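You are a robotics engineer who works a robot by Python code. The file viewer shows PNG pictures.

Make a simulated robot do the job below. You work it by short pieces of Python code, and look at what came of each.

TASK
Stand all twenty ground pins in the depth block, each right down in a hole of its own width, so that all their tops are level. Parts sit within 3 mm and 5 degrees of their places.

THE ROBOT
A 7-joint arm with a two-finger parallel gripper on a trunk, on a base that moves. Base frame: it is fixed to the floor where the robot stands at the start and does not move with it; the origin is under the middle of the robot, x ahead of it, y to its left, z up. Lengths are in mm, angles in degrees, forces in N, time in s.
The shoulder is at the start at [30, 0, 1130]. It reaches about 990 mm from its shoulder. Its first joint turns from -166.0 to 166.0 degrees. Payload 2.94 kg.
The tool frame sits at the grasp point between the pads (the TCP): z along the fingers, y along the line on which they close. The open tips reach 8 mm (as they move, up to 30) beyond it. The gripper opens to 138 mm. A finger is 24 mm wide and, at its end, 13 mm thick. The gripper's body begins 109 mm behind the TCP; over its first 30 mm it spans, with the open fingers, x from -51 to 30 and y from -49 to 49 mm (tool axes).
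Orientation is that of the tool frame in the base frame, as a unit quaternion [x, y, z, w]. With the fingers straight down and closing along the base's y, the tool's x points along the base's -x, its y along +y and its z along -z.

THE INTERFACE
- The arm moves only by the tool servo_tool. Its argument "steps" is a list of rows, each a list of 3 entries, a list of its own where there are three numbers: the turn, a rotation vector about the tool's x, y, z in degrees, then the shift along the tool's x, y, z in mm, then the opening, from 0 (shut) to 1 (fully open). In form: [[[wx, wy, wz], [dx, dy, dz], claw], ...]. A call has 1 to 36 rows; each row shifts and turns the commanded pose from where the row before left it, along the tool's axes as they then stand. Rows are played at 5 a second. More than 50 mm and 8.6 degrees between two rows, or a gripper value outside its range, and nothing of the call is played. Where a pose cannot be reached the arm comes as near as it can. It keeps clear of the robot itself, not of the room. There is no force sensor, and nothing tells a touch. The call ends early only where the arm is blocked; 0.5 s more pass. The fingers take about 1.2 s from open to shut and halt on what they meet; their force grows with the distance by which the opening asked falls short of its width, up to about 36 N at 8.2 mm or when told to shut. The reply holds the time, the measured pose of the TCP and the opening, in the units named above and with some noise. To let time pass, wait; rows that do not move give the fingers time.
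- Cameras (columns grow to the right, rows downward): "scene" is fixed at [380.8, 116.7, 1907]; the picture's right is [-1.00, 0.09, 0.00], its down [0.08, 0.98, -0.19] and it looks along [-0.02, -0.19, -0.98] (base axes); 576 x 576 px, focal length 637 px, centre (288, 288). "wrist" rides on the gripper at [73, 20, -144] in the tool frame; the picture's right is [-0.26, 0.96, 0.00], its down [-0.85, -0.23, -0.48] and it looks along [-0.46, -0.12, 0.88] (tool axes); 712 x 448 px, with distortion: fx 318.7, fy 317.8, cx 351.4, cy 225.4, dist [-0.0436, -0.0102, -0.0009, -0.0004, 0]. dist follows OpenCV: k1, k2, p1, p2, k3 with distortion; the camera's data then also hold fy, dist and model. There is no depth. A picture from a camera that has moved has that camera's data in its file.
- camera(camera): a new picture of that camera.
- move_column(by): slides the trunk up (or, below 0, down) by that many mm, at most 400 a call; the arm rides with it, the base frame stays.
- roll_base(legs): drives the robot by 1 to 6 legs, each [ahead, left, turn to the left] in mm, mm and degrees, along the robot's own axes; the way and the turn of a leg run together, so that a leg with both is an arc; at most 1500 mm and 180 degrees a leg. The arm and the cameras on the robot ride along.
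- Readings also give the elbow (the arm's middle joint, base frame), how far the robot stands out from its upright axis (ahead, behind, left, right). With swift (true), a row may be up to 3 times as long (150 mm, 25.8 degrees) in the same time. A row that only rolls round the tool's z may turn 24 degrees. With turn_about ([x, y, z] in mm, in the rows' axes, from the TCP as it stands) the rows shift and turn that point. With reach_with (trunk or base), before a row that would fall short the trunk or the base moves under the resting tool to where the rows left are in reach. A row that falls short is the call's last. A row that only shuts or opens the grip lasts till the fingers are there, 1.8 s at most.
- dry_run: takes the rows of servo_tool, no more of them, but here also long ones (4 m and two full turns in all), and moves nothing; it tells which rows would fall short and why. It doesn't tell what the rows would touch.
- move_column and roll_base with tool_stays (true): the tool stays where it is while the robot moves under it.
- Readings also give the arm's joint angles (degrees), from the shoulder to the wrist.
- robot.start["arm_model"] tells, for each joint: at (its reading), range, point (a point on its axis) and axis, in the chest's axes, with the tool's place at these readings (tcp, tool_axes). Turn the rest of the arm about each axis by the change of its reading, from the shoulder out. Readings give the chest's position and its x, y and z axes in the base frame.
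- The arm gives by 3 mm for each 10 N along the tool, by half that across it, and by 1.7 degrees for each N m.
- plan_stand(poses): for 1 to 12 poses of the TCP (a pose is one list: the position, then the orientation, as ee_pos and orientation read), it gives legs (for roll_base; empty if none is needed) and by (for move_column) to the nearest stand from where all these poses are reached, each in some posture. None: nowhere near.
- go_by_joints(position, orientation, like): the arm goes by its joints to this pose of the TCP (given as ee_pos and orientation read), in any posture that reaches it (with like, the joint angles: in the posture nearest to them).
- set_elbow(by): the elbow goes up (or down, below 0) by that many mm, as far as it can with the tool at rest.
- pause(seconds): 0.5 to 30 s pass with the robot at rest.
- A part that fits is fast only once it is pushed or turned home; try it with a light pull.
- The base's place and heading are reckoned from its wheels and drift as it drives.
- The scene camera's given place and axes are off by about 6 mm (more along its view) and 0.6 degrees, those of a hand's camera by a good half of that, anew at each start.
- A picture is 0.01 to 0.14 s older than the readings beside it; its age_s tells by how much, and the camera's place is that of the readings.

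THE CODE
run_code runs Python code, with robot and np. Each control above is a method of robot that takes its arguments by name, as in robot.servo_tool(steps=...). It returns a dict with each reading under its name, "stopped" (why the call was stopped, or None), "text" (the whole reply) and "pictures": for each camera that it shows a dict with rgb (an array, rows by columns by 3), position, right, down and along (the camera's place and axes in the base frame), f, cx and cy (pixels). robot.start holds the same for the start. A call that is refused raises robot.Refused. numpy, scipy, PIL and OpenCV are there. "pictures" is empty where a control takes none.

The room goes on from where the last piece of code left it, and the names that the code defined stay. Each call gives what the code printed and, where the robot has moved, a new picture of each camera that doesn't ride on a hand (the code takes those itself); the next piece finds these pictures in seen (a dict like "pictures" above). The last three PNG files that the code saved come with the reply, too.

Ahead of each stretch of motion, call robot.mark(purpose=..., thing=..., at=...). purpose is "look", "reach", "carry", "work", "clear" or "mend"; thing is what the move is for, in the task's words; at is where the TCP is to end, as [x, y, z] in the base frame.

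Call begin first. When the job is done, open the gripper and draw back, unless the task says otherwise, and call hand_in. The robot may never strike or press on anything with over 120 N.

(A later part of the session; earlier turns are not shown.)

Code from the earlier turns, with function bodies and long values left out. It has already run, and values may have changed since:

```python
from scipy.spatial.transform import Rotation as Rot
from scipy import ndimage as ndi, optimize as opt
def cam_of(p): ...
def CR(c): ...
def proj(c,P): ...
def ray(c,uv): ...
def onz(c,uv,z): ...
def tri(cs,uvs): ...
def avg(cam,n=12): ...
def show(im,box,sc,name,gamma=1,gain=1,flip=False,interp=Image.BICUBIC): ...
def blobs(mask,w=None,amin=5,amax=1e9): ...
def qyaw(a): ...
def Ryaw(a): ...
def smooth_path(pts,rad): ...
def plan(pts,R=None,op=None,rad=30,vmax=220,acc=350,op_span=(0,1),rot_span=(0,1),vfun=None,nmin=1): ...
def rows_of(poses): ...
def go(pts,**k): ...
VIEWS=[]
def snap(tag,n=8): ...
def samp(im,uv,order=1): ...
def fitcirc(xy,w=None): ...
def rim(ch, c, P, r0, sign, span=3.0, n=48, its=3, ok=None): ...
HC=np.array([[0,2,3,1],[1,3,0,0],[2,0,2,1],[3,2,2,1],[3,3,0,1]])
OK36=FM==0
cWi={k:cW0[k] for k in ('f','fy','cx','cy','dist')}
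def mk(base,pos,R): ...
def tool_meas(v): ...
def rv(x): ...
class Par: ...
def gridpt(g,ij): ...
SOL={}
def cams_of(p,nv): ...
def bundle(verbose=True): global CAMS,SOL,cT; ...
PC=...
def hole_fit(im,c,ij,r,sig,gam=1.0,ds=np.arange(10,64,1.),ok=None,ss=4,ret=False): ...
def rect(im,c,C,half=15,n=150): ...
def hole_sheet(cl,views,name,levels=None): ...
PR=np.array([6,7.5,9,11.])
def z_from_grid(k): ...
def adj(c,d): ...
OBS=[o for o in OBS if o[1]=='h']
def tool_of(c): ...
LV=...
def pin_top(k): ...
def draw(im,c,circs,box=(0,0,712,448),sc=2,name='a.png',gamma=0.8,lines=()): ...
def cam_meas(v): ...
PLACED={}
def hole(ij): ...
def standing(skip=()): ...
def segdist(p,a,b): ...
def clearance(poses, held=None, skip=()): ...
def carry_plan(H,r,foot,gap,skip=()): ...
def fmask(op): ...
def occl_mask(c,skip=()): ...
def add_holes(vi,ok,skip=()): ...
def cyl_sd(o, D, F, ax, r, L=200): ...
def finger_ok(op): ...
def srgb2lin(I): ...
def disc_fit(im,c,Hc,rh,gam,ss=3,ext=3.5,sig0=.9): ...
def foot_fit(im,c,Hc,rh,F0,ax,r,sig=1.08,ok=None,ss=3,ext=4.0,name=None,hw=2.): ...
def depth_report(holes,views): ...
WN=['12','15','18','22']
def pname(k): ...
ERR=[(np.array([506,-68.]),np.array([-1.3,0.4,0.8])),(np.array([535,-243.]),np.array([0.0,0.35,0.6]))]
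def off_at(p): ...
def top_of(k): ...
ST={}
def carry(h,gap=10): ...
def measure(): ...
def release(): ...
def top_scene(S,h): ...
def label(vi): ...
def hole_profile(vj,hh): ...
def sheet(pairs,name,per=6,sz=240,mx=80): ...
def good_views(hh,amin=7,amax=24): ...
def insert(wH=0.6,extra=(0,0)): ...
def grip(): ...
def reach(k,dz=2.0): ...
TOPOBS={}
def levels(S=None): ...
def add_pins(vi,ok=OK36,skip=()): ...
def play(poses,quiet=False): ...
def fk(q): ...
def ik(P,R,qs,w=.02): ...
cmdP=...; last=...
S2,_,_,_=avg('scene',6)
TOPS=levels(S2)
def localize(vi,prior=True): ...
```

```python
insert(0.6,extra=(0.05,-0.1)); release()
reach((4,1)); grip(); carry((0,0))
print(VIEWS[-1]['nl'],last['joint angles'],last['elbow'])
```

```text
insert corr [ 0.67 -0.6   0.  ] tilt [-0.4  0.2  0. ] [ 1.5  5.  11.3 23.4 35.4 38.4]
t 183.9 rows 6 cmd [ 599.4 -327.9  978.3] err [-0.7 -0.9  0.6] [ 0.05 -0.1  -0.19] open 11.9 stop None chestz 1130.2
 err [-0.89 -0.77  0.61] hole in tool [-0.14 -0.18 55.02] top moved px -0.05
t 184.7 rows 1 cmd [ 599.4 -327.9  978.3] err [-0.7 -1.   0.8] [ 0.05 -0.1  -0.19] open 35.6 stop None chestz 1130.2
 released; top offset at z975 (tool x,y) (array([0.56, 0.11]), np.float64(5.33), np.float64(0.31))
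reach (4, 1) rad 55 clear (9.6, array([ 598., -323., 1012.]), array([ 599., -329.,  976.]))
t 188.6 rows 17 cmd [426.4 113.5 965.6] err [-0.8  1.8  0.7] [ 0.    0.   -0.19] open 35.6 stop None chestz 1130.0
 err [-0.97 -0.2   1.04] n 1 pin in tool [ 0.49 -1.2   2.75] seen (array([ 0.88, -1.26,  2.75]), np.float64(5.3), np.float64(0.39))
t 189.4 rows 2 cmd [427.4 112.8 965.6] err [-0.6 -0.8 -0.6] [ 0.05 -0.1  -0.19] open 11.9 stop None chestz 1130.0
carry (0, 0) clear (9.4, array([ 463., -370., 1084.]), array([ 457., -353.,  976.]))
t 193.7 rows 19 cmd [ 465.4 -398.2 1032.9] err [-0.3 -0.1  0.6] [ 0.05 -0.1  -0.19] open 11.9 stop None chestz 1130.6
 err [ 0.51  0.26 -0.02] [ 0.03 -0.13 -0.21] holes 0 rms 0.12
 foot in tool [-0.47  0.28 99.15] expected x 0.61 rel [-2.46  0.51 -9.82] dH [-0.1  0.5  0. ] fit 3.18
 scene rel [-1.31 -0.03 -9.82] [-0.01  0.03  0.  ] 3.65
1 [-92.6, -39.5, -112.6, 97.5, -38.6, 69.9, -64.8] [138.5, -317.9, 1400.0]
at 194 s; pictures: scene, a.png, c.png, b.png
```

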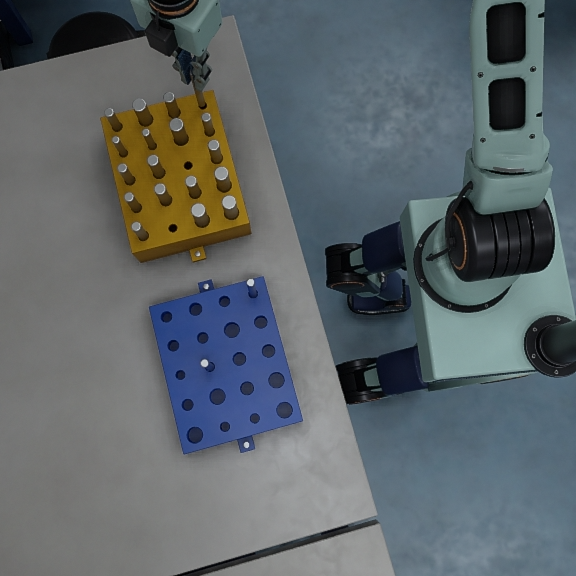

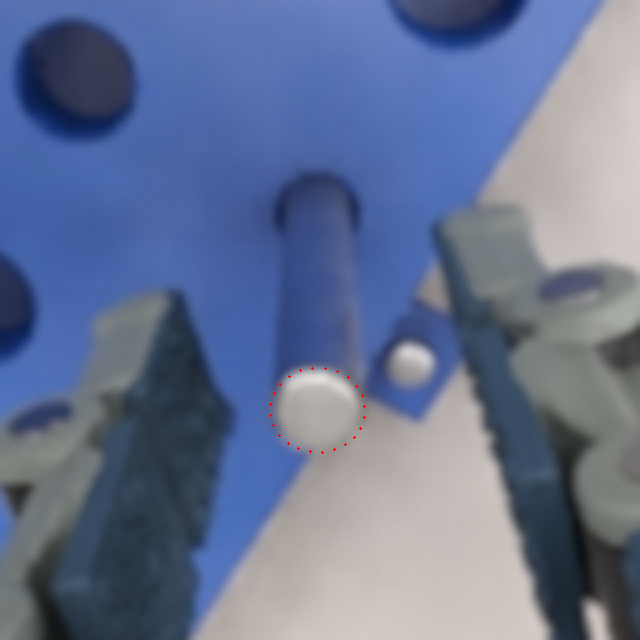

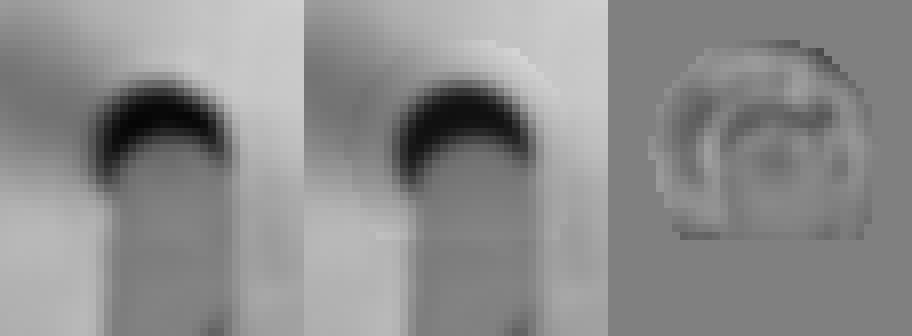

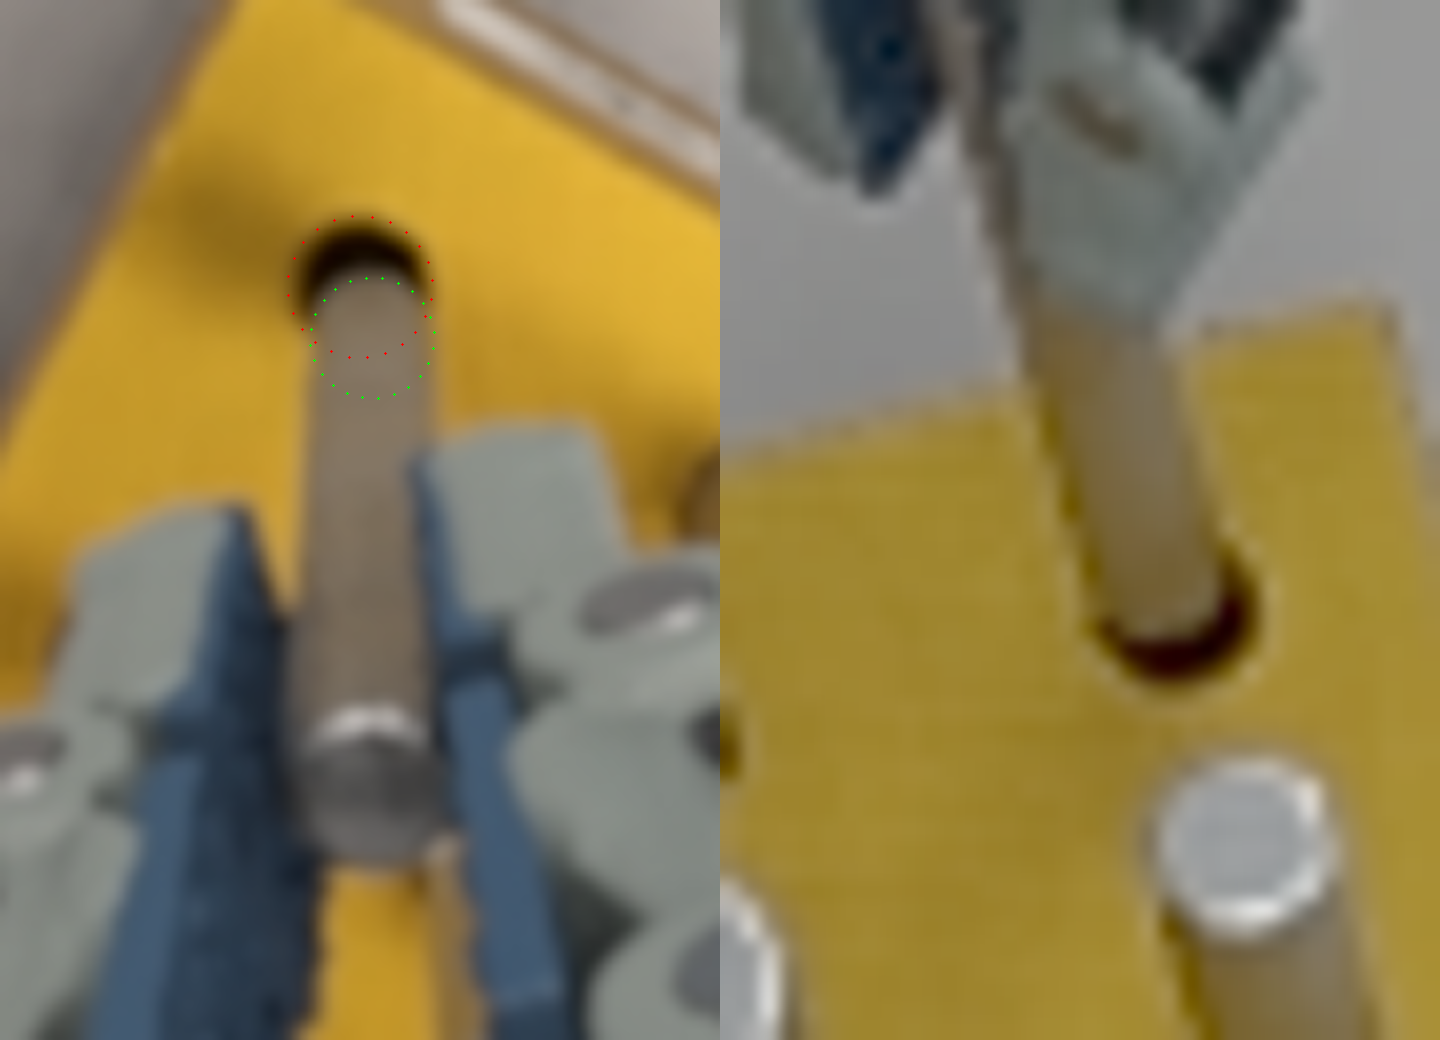

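```python
def fuse():
    k=ST['k']; h=ST['h']; r=PR[PC[k]]; H=hole(h); v=VIEWS[ST['vh']]; c=v['cl']; t,R=ST['th'],ST['Rh']; ax=R.apply([0,0,-1])
    F,Hh=ST['F'],ST['Hh']; F2,Hh2,e2=foot_fit(ST['S1'],CAMS[-1],H,r+1.2,F,ax,r,sig=.15)
    d1=(c['position']-F); d1=d1[:2]/d1[2]; d2=CAMS[-1]['position']-F; d2=d2[:2]/d2[2]
    r1=(F-H-0.8*(Hh-H))[:2]; r2=(F2-Hh2)[:2]
    s=opt.least_squares(lambda p:np.r_[(r1+d1*p[2]-p[:2])/.2,(r2+d2*p[2]-p[:2])/.25,p[2]/1.2],[0,0,0])
    print('fused rel',R.inv().apply([s.x[0],s.x[1],0]).round(2),'higher by',s.x[2].round(2),'res',s.fun.round(1))
    ST['Hh']=H.copy(); ST['F']=np.array([H[0]+s.x[0],H[1]+s.x[1],F[2]+s.x[2]]); ST['q'][2]-=0.8*s.x[2]
    ST['ft']=ST['ft']+R.inv().apply(np.r_[d1*s.x[2],0])*0.6
fuse()
insert(); release()
print(last['joint angles'],last['elbow'])
```

```text
fused rel [-1.97  0.67  0.  ] higher by 1.67 res [-0.1  0.3  0.1 -0.4  1.4]
insert corr [-0.6  -1.99  0.  ] tilt [-0.19 -0.47  0.  ] [ 1.5  5.  12.5 25.7 39.  52.2 55.2]
t 195.5 rows 7 cmd [ 464.9 -400.   977.6] err [ 1.6 -0.5 -1. ] [ 0.    0.   -0.19] open 11.9 stop None chestz 1130.6
 err [ 0.38 -0.53  0.33] hole in tool [-0.29  0.22 54.07] top moved px -0.07
t 196.3 rows 1 cmd [ 464.9 -400.   977.6] err [ 1.6 -0.7 -1.3] [ 0.    0.   -0.19] open 35.9 stop None chestz 1130.6
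 released; top offset at z975 (tool x,y) (array([0.21, 0.02]), np.float64(5.51), np.float64(0.27))
[-94.5, -43.7, -116.3, 101.0, -43.5, 64.0, -61.7] [143.1, -338.5, 1380.1]
at 196 s; pictures: scene
```

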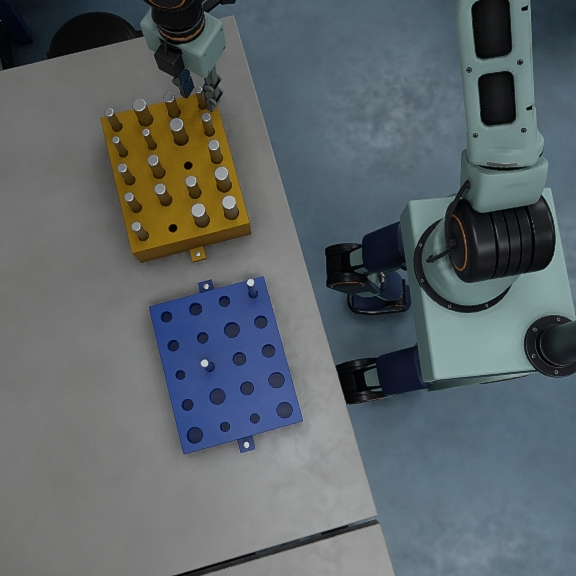

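```python
reach((2,2)); grip(); carry((2,1))
print(VIEWS[-1]['nl'],last['joint angles'],last['elbow'])
```

```text
reach (2, 2) rad 55 clear (8.6, array([ 465., -395., 1012.]), array([ 513., -392.,  976.]))
t 199.9 rows 16 cmd [489.8  27.  957.7] err [ 1.3  2.1 -1.2] [ 0.1   0.05 -0.19] open 35.9 stop None chestz 1129.7
 err [ 1.14  0.92 -0.43] n 0 pin in tool [2.58 0.06 1.41] seen (array([ 1.81, -0.45,  1.41]), np.float64(5.63), np.float64(0.29))
t 200.7 rows 1 cmd [489.8  27.  957.7] err [ 1.2  2.1 -1.4] [ 0.    0.   -0.19] open 12.2 stop None chestz 1129.6
carry (2, 1) clear (8.7, array([ 497., -267., 1074.]), array([ 488., -250.,  976.]))
t 204.2 rows 15 cmd [ 497.3 -294.4 1023.6] err [ 1.6 -0.6  0.1] [ 0.    0.   -0.19] open 12.2 stop None chestz 1129.6
 err [ 0.74 -0.65  0.47] [-0.04 -0.12 -0.16] holes 0 rms 0.42
 foot in tool [ 1.48 -0.9  89.81] expected x 2.26 rel [ -1.34  -0.8  -10.36] dH [ 0.4  -0.04  0.  ] fit 4.04
 scene rel [ -1.85  -0.68 -10.36] [-0.09  0.08  0.  ] 3.67
5 [-100.4, -36.3, -110.2, 105.0, -37.4, 66.1, -51.3] [169.6, -293.3, 1414.5]
at 204 s; pictures: scene, a.png, c.png, b.png
```

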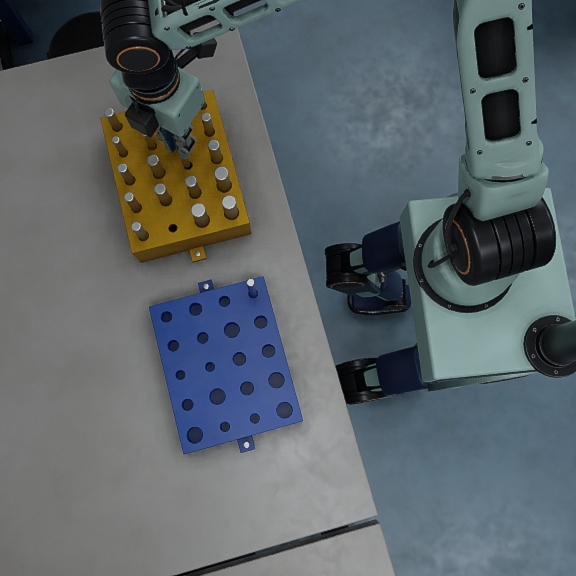

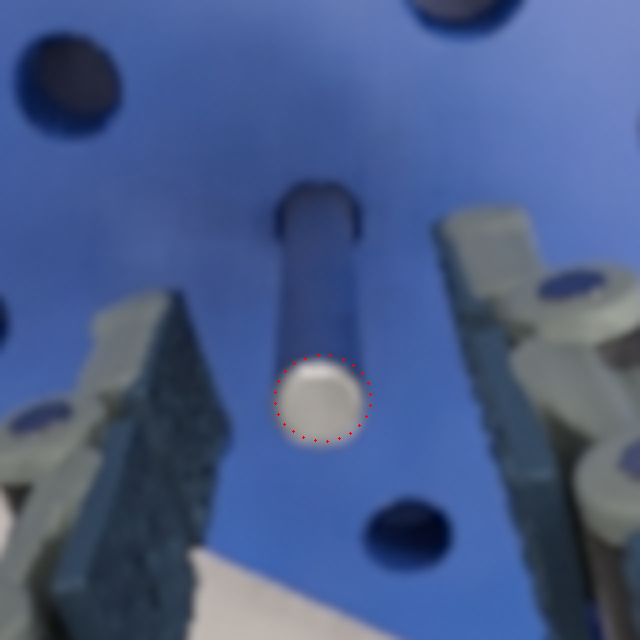

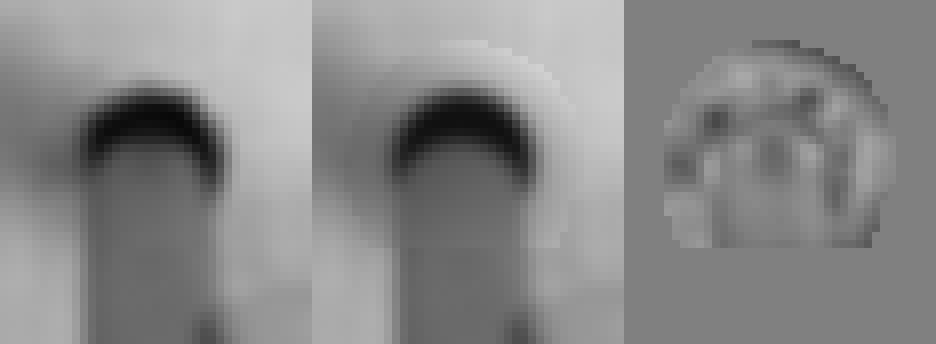

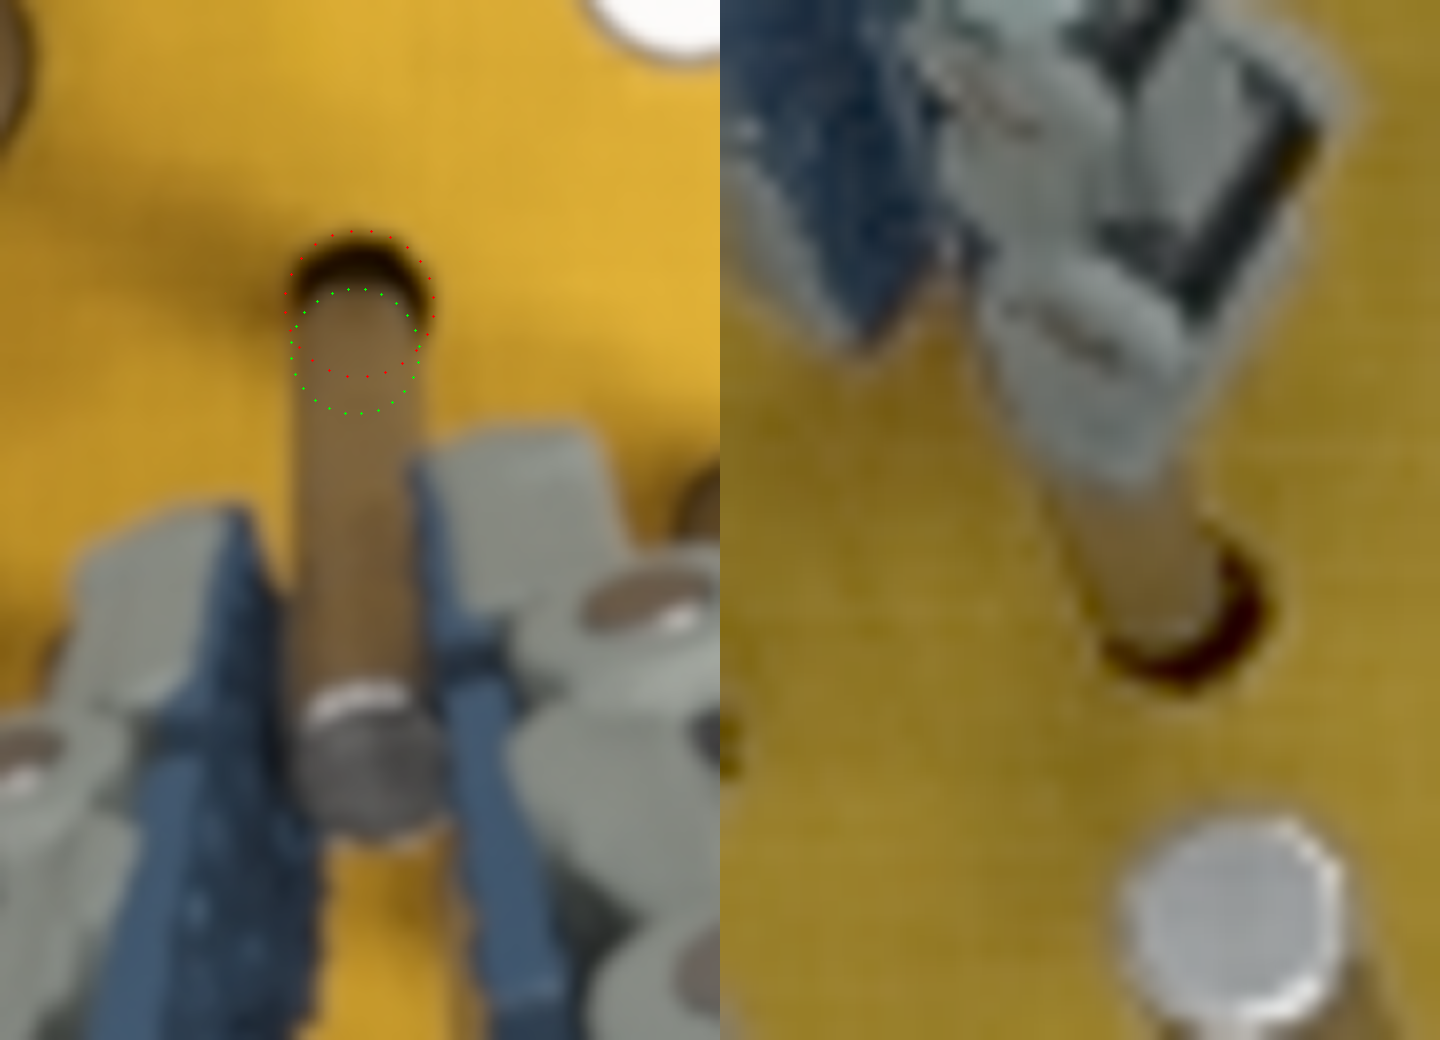

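```python
fuse(); ST['q'][0]=1.8
insert(); release()
ERR[:]=ERR[-3:]; OFF=np.array([0.6,0.0,0.0])
reach((0,0)); grip(); carry((4,2))
print(VIEWS[-1]['nl'],last['joint angles'],last['elbow'])
```

```text
fused rel [-1.61 -0.9   0.  ] higher by -0.69 res [-0.1 -0.1  0.1  0.2 -0.6]
insert corr [-1.67 -0.78  0.  ] tilt [-0.79  0.16  0.  ] [ 1.5  5.  10.7 21.4 32.2 42.9 45.9]
t 205.9 rows 7 cmd [ 495.9 -295.3  977.7] err [ 0.6 -0.3 -0.1] [ 0.    0.   -0.19] open 12.2 stop None chestz 1129.6
 err [ 1.15 -0.56  0.39] hole in tool [ 1.82 -0.36 54.19] top moved px -0.01
t 206.5 rows 1 cmd [ 495.9 -295.3  977.7] err [ 1.4  0.3 -0.9] [ 0.    0.   -0.19] open 35.4 stop None chestz 1129.6
 released; top offset at z975 (tool x,y) (array([-0.33, -0.04]), np.float64(5.78), np.float64(0.35))
reach (0, 0) rad 55 clear (8.2, array([ 494., -290., 1013.]), array([ 496., -297.,  976.]))
t 209.1 rows 11 cmd [410.4 -84.9 974. ] err [-0.5  0.7 -1.1] [ 0.1   0.05 -0.19] open 35.4 stop None chestz 1129.8
 err [-0.52  0.6  -0.04] n 0 pin in tool [-0.47 -1.27  2.05] seen (array([-0.57, -0.98,  2.05]), np.float64(5.42), np.float64(0.36))
t 209.9 rows 2 cmd [411.3 -85.5 974. ] err [ 0.6  0.4 -0.8] [ 0.1   0.05 -0.19] open 12.0 stop None chestz 1129.8
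carry (4, 2) clear (20.7, array([ 504., -174., 1061.]), array([ 480., -203.,  976.]))
t 212.3 rows 10 cmd [ 526.2 -194.9 1040.2] err [ 1.2 -0.3  0.1] [ 0.1   0.05 -0.19] open 12.0 stop None chestz 1129.8
 err [ 0.06 -0.19  0.06] [-0.01  0.02 -0.25] holes 0 rms 0.28
 foot in tool [ -0.99   0.66 106.45] expected x -0.45 rel [ 0.24  1.73 -9.94] dH [0.48 0.07 0.  ] fit 3.44
 scene rel [ 0.74  1.57 -9.93] [0.11 0.17 0.  ] 4.11
4 [-112.5, -31.6, -111.0, 105.7, -32.5, 65.8, -41.5] [198.9, -249.0, 1429.9]
at 212 s; pictures: scene, a.png, c.png, b.png
```

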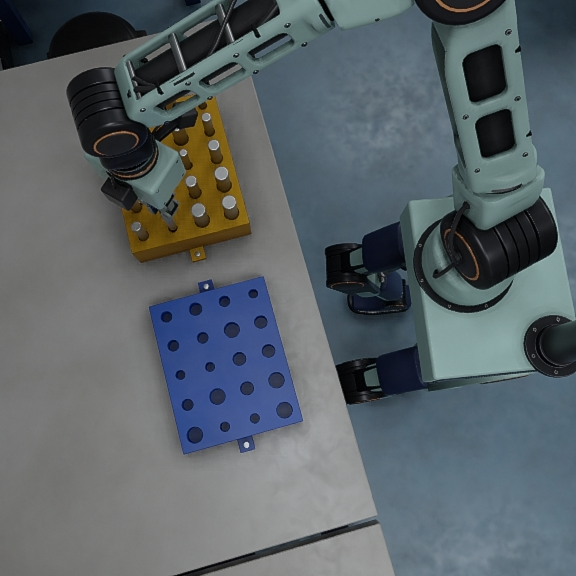

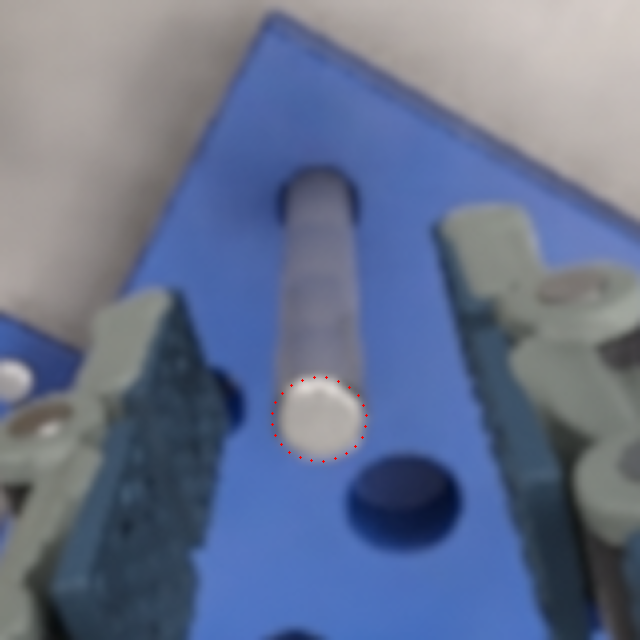

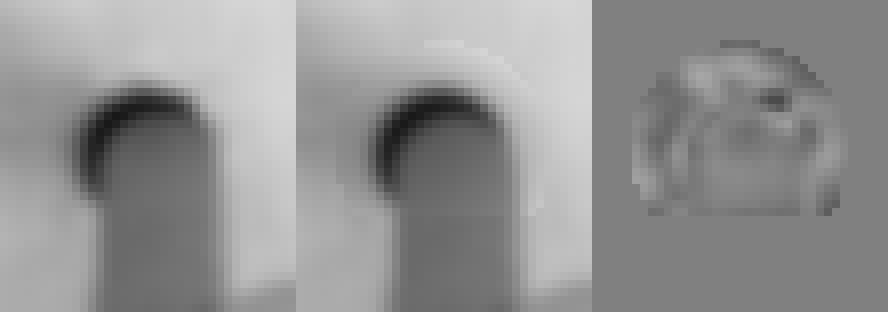

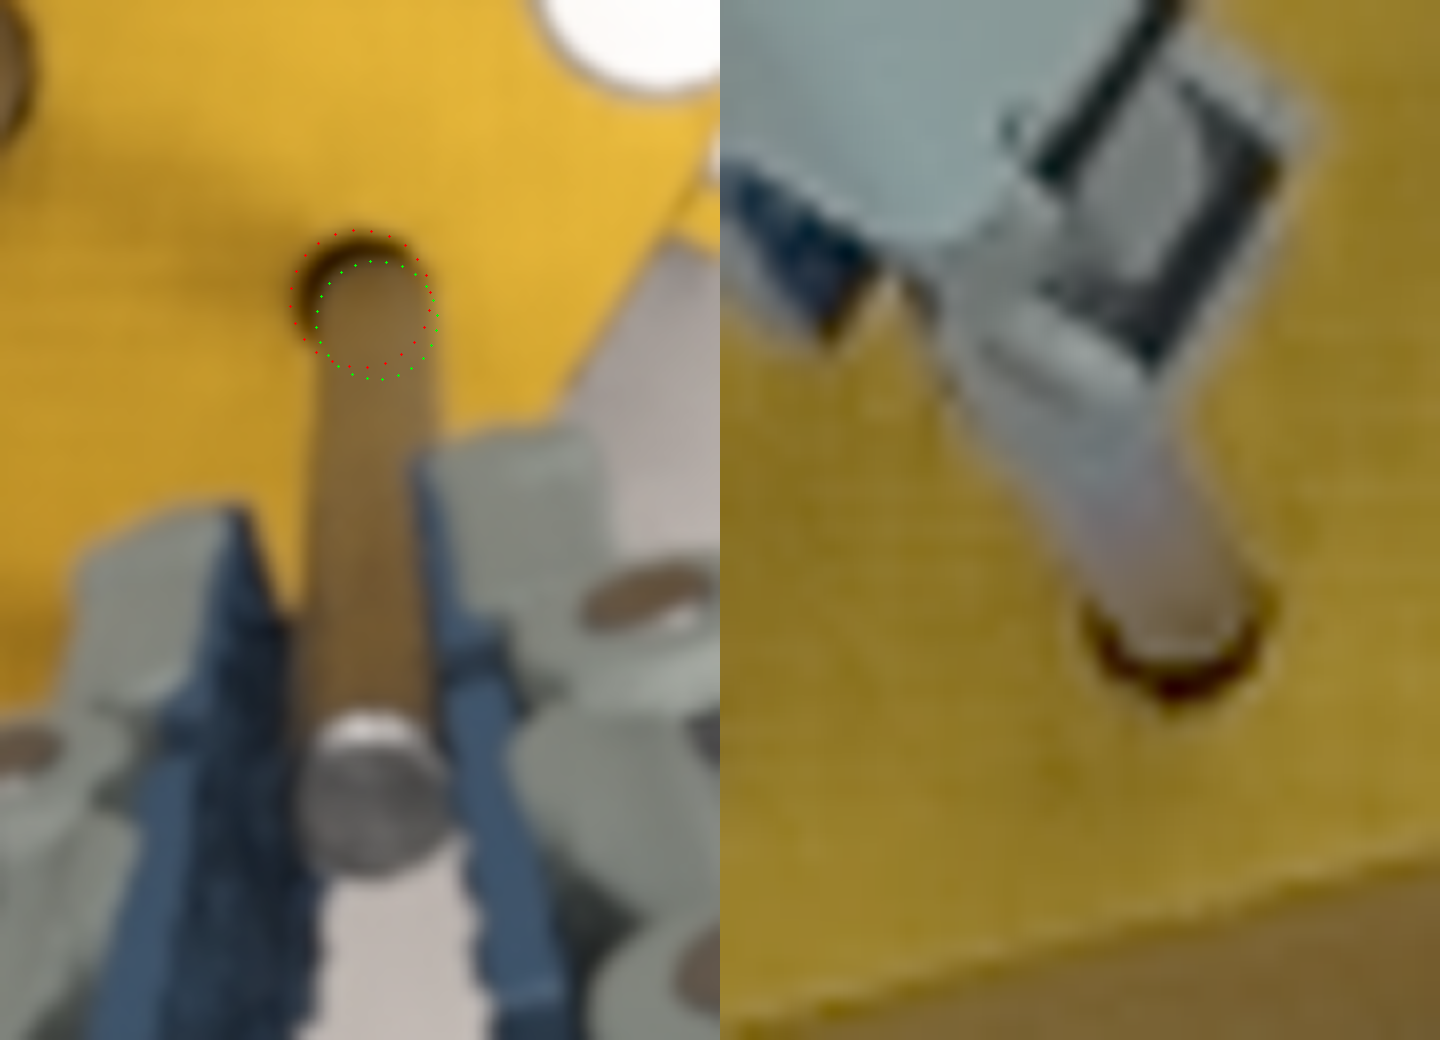

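```python
fuse(); insert(); release()
E=np.array([410,-390,1130.])
ps=plan([np.r_[cmdP[:2],1075],E],rad=[(45,60)],vmax=235,acc=420,op=138,op_span=(0.4,1.0)); print(clearance(ps))
assert clearance(ps)[0]>4.5
robot.mark(purpose='clear',thing='depth block with all pins',at=list(E))
play(ps)
v=snap('end',12); v['ok']=np.ones((448,712),bool); vi=len(VIEWS)-1; c=localize(vi); CAMS[vi]=c; print(v['nl'],v['rms'])
S3,_,_,_=avg('scene',16)
allh=[(i,j) for i in range(5) for j in range(4)]
draw(v['im'],c,[(np.r_[hole(h_)[:2],975.6],PR[HC[h_]],(255,0,0)) for h_ in allh],box=(200,100,560,400),sc=4,name='a.png')
draw(S3,CAMS[-1],[(np.r_[hole(h_)[:2],975.6],PR[HC[h_]],(255,0,0)) for h_ in allh],box=(90,80,260,270),sc=7,name='b.png')
```

```text
fused rel [0.49 1.76 0.  ] higher by 0.85 res [ 0.4  0.2 -0.4 -0.2  0.7]
insert corr [ 1.71 -0.63  0.  ] tilt [ 0.22 -0.35  0.  ] [ 1.5  5.  11.8 23.8 35.7 47.7 59.7 62.7]
t 214.2 rows 8 cmd [ 527.8 -195.3  977.5] err [-0.7 -0.6  0.7] [ 0.1   0.31 -0.09] open 12.0 stop None chestz 1129.9
 err [-0.01 -0.47  0.52] hole in tool [-0.64  0.85 54.14] top moved px 0.0
t 215.0 rows 1 cmd [ 527.8 -195.3  977.5] err [ 0.4  1.1 -0.7] [ 0.1   0.31 -0.09] open 35.9 stop None chestz 1129.8
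 released; top offset at z975 (tool x,y) (array([0.09, 0.18]), np.float64(5.63), np.float64(0.34))
(8.8, array([ 528., -195.,  978.]), array([ 480., -203.,  976.]))
t 217.7 rows 11 cmd [ 410. -390. 1130.] err [ 1.   0.3 -0.3] [0.1  0.05 0.07] open 137.9 stop None chestz 1129.5
6 0.12844602921281625
at 218 s; pictures: scene, a.png, b.png
```

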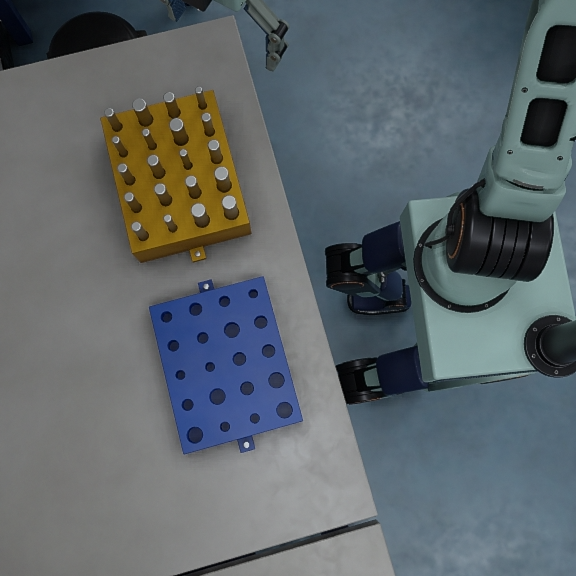

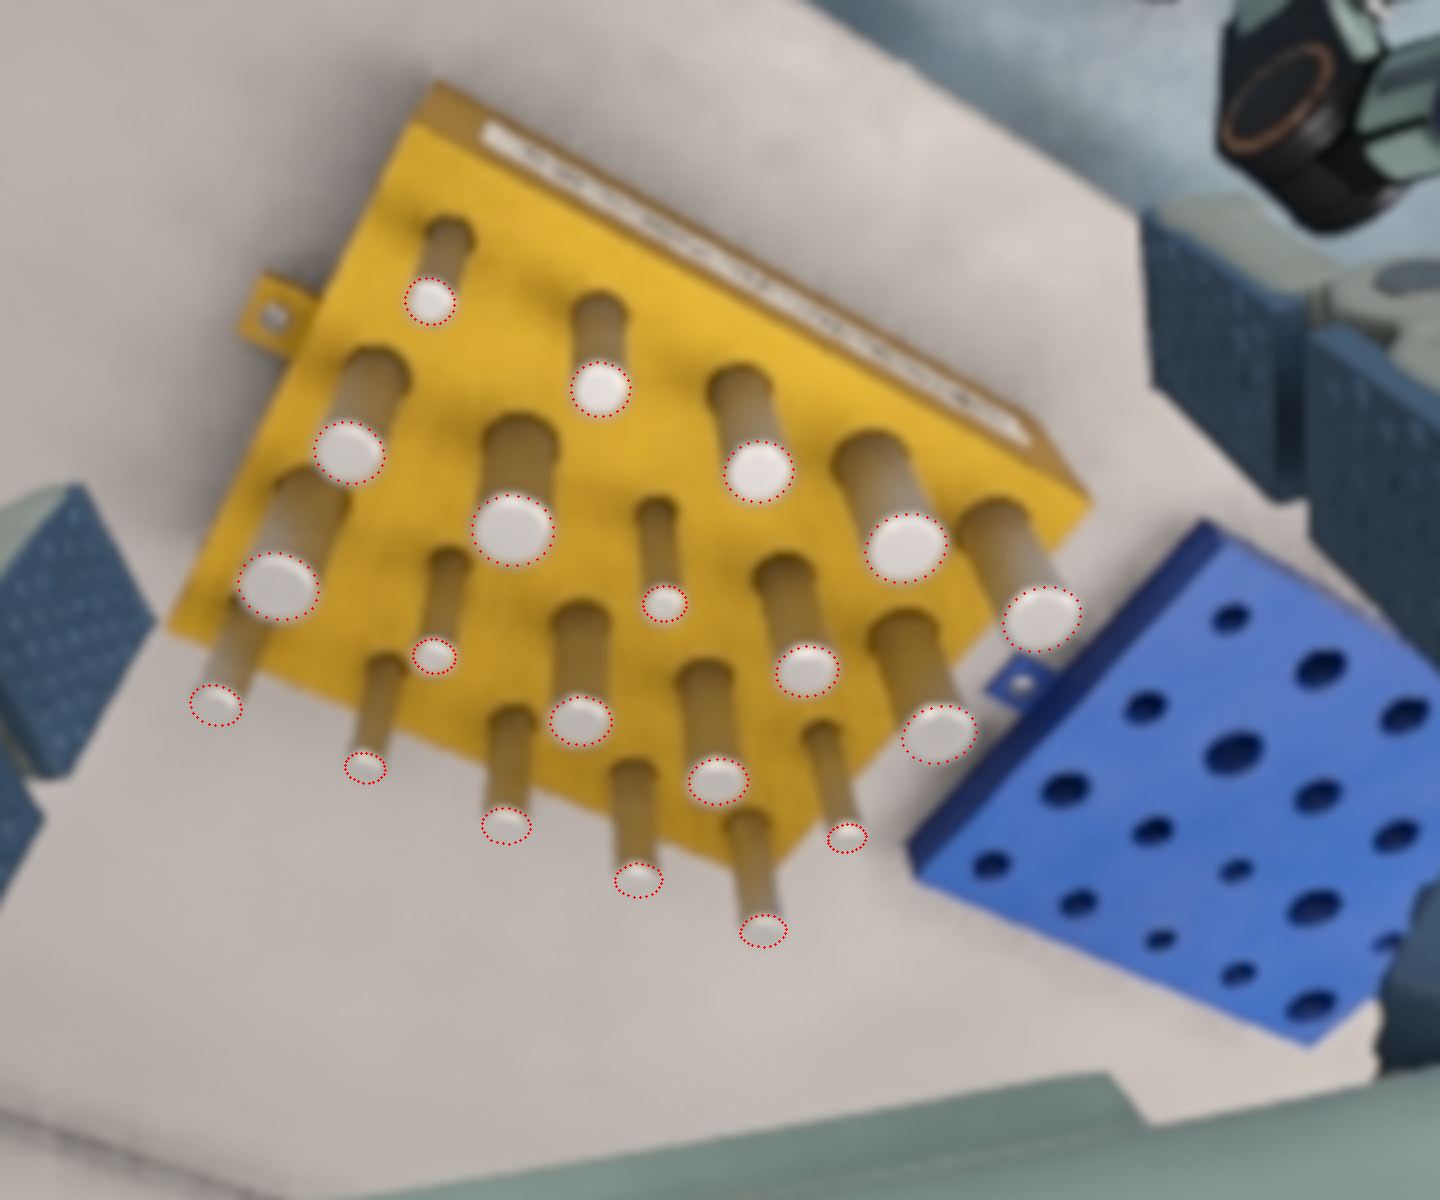

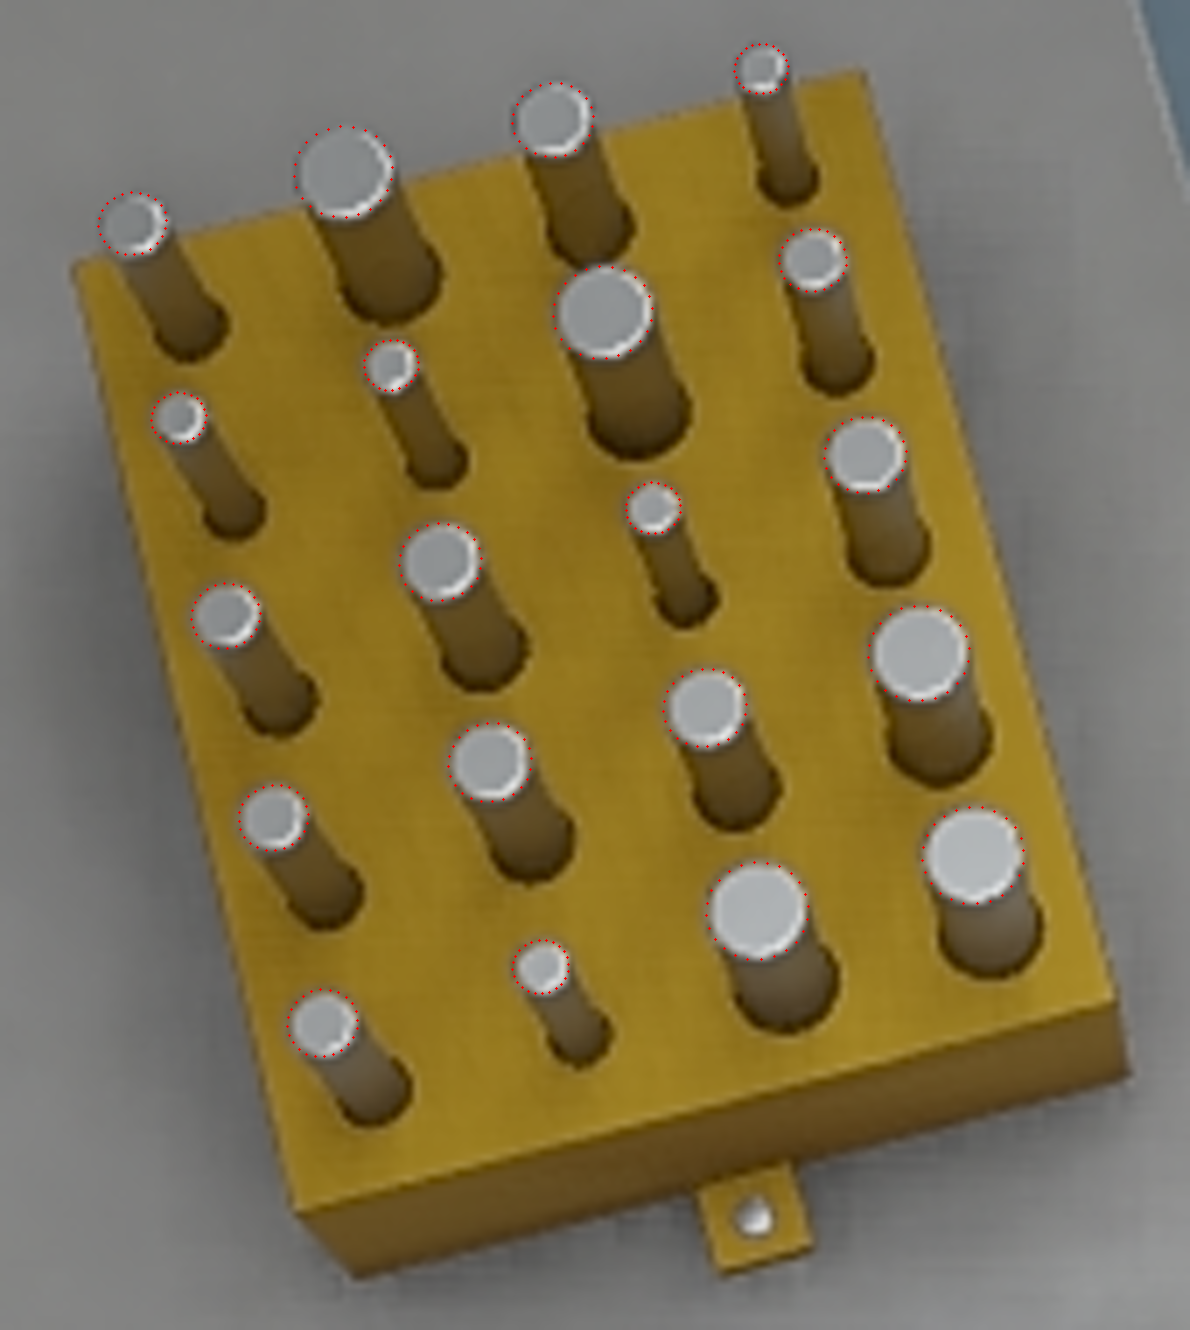

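```python
zs=[]
for h_ in allh:
    r=PR[HC[h_]]; T=np.r_[hole(h_)[:2],975.6]
    a=rim(S3.min(2),CAMS[-1],T,r-.5,-1,span=3); b=rim(v['im'][...,2],c,T,r-.3,-1,span=3)
    if a is None or b is None: print(h_,'no fit',a is None,b is None); continue
    P,e=tri([CAMS[-1],c],[proj(CAMS[-1],a[0]),proj(c,b[0])]); zs.append(P[2])
    print(h_,WN[HC[h_]],'L',LV[PLACED[h_]],'z %.1f'%P[2],'xy',(P-T)[:2].round(1),'r %.1f %.1f'%(a[1],b[1]))
print(len(zs),np.round([min(zs),np.mean(zs),max(zs)],1))
```

```text
(0, 0) 12 L 3 z 975.5 xy [-0.3  0.3] r 5.3 5.6
(0, 1) 18 L 3 z 975.7 xy [-0.1 -0. ] r 8.3 9.0
(0, 2) 22 L 0 z 975.7 xy [-0.1  0.3] r 10.4 11.2
(0, 3) 15 L 2 z 974.3 xy [-0.5  0. ] r 6.9 5.6
(1, 0) 15 L 0 z 975.7 xy [-0.3 -0.1] r 7.0 7.1
(1, 1) 22 L 1 z 975.6 xy [-0.4 -0.1] r 10.6 10.9
(1, 2) 12 L 0 z 975.5 xy [ 0.2 -0. ] r 5.5 6.3
(1, 3) 12 L 1 z 972.6 xy [-0.3 -0.9] r 5.5 3.4
(2, 0) 18 L 4 z 975.7 xy [-0.1  0.1] r 8.4 8.7
(2, 1) 12 L 2 z 975.6 xy [0.1 0.1] r 5.5 5.9
(2, 2) 18 L 0 z 975.9 xy [-0.1 -0.2] r 8.5 9.3
(2, 3) 15 L 1 z 973.5 xy [-0.1 -0.7] r 7.0 5.1
(3, 0) 22 L 3 z 975.6 xy [-0.4  0.1] r 10.5 10.8
(3, 1) 18 L 1 z 975.4 xy [-0.3  0. ] r 8.5 9.2
(3, 2) 18 L 2 z 975.7 xy [ 0.1 -0.2] r 8.4 9.4
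(3, 3) 15 L 3 z 972.7 xy [ 0.2 -0.8] r 6.9 4.4
(4, 0) 22 L 2 z 975.5 xy [-0.1 -0.1] r 10.4 10.7
(4, 1) 22 L 4 z 975.3 xy [ 0.1 -0.2] r 10.4 11.2
(4, 2) 12 L 4 z 972.7 xy [-0.6 -0.4] r 5.5 3.2
(4, 3) 15 L 4 z 973.4 xy [-0.2 -0.2] r 6.8 5.0
20 [972.6 974.9 975.9]
at 218 s; pictures: none, as the robot has not moved
```

```python
zs=[]
for h_ in allh:
    r=PR[HC[h_]]; T=np.r_[hole(h_)[:2],975.6]
    a=rim(S3.min(2),CAMS[-1],T,r-.5,-1,span=3); uv=proj(CAMS[-1],a[0])
    Z=np.arange(964,988,.1); sc=[]
    for z in Z:
        P=onz(CAMS[-1],uv,z); d=(c['position']-P)[:2]; a0=np.arctan2(d[1],d[0]); th=a0+np.radians(np.linspace(-40,40,13)); D=np.stack([np.cos(th),np.sin(th),0*th],1)
        sc.append((samp(v['im'][...,2],proj(c,P+D*(r-.9)),3)-samp(v['im'][...,2],proj(c,P+D*(r+.9)),3)).mean())
    z=Z[np.argmax(sc)]; zs.append(z); print(h_,WN[HC[h_]],'z %.1f'%z,'xy',(onz(CAMS[-1],uv,z)-T)[:2].round(1))
print(np.round([min(zs),np.mean(zs),max(zs)],1))
```

```text
(0, 0) 12 z 976.7 xy [-0.5  1. ]
(0, 1) 18 z 976.3 xy [-0.4  0.5]
(0, 2) 22 z 976.2 xy [-0.6  0.9]
(0, 3) 15 z 976.2 xy [-0.8  0.9]
(1, 0) 15 z 976.1 xy [-0.4  0.2]
(1, 1) 22 z 975.5 xy [-0.5 -0. ]
(1, 2) 12 z 975.2 xy [ 0.1 -0. ]
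(1, 3) 12 z 975.2 xy [-0.3 -0.2]
(2, 0) 18 z 976.0 xy [-0.3  0.3]
(2, 1) 12 z 975.7 xy [-0.1  0.2]
(2, 2) 18 z 975.7 xy [-0.4 -0.1]
(2, 3) 15 z 975.5 xy [-0.2 -0.1]
(3, 0) 22 z 975.7 xy [-0.4  0.1]
(3, 1) 18 z 975.1 xy [-0.5 -0. ]
(3, 2) 18 z 975.2 xy [-0.2 -0.2]
(3, 3) 15 z 975.4 xy [ 0. -0.]
(4, 0) 22 z 975.3 xy [-0.1 -0.1]
(4, 1) 22 z 975.0 xy [-0.1 -0.2]
(4, 2) 12 z 975.0 xy [-0.6  0.2]
(4, 3) 15 z 975.3 xy [-0.3  0.3]
[975.  975.6 976.7]
at 218 s; pictures: none, as the robot has not moved
```

Request:
hand_in()

```text
Handed in.
```

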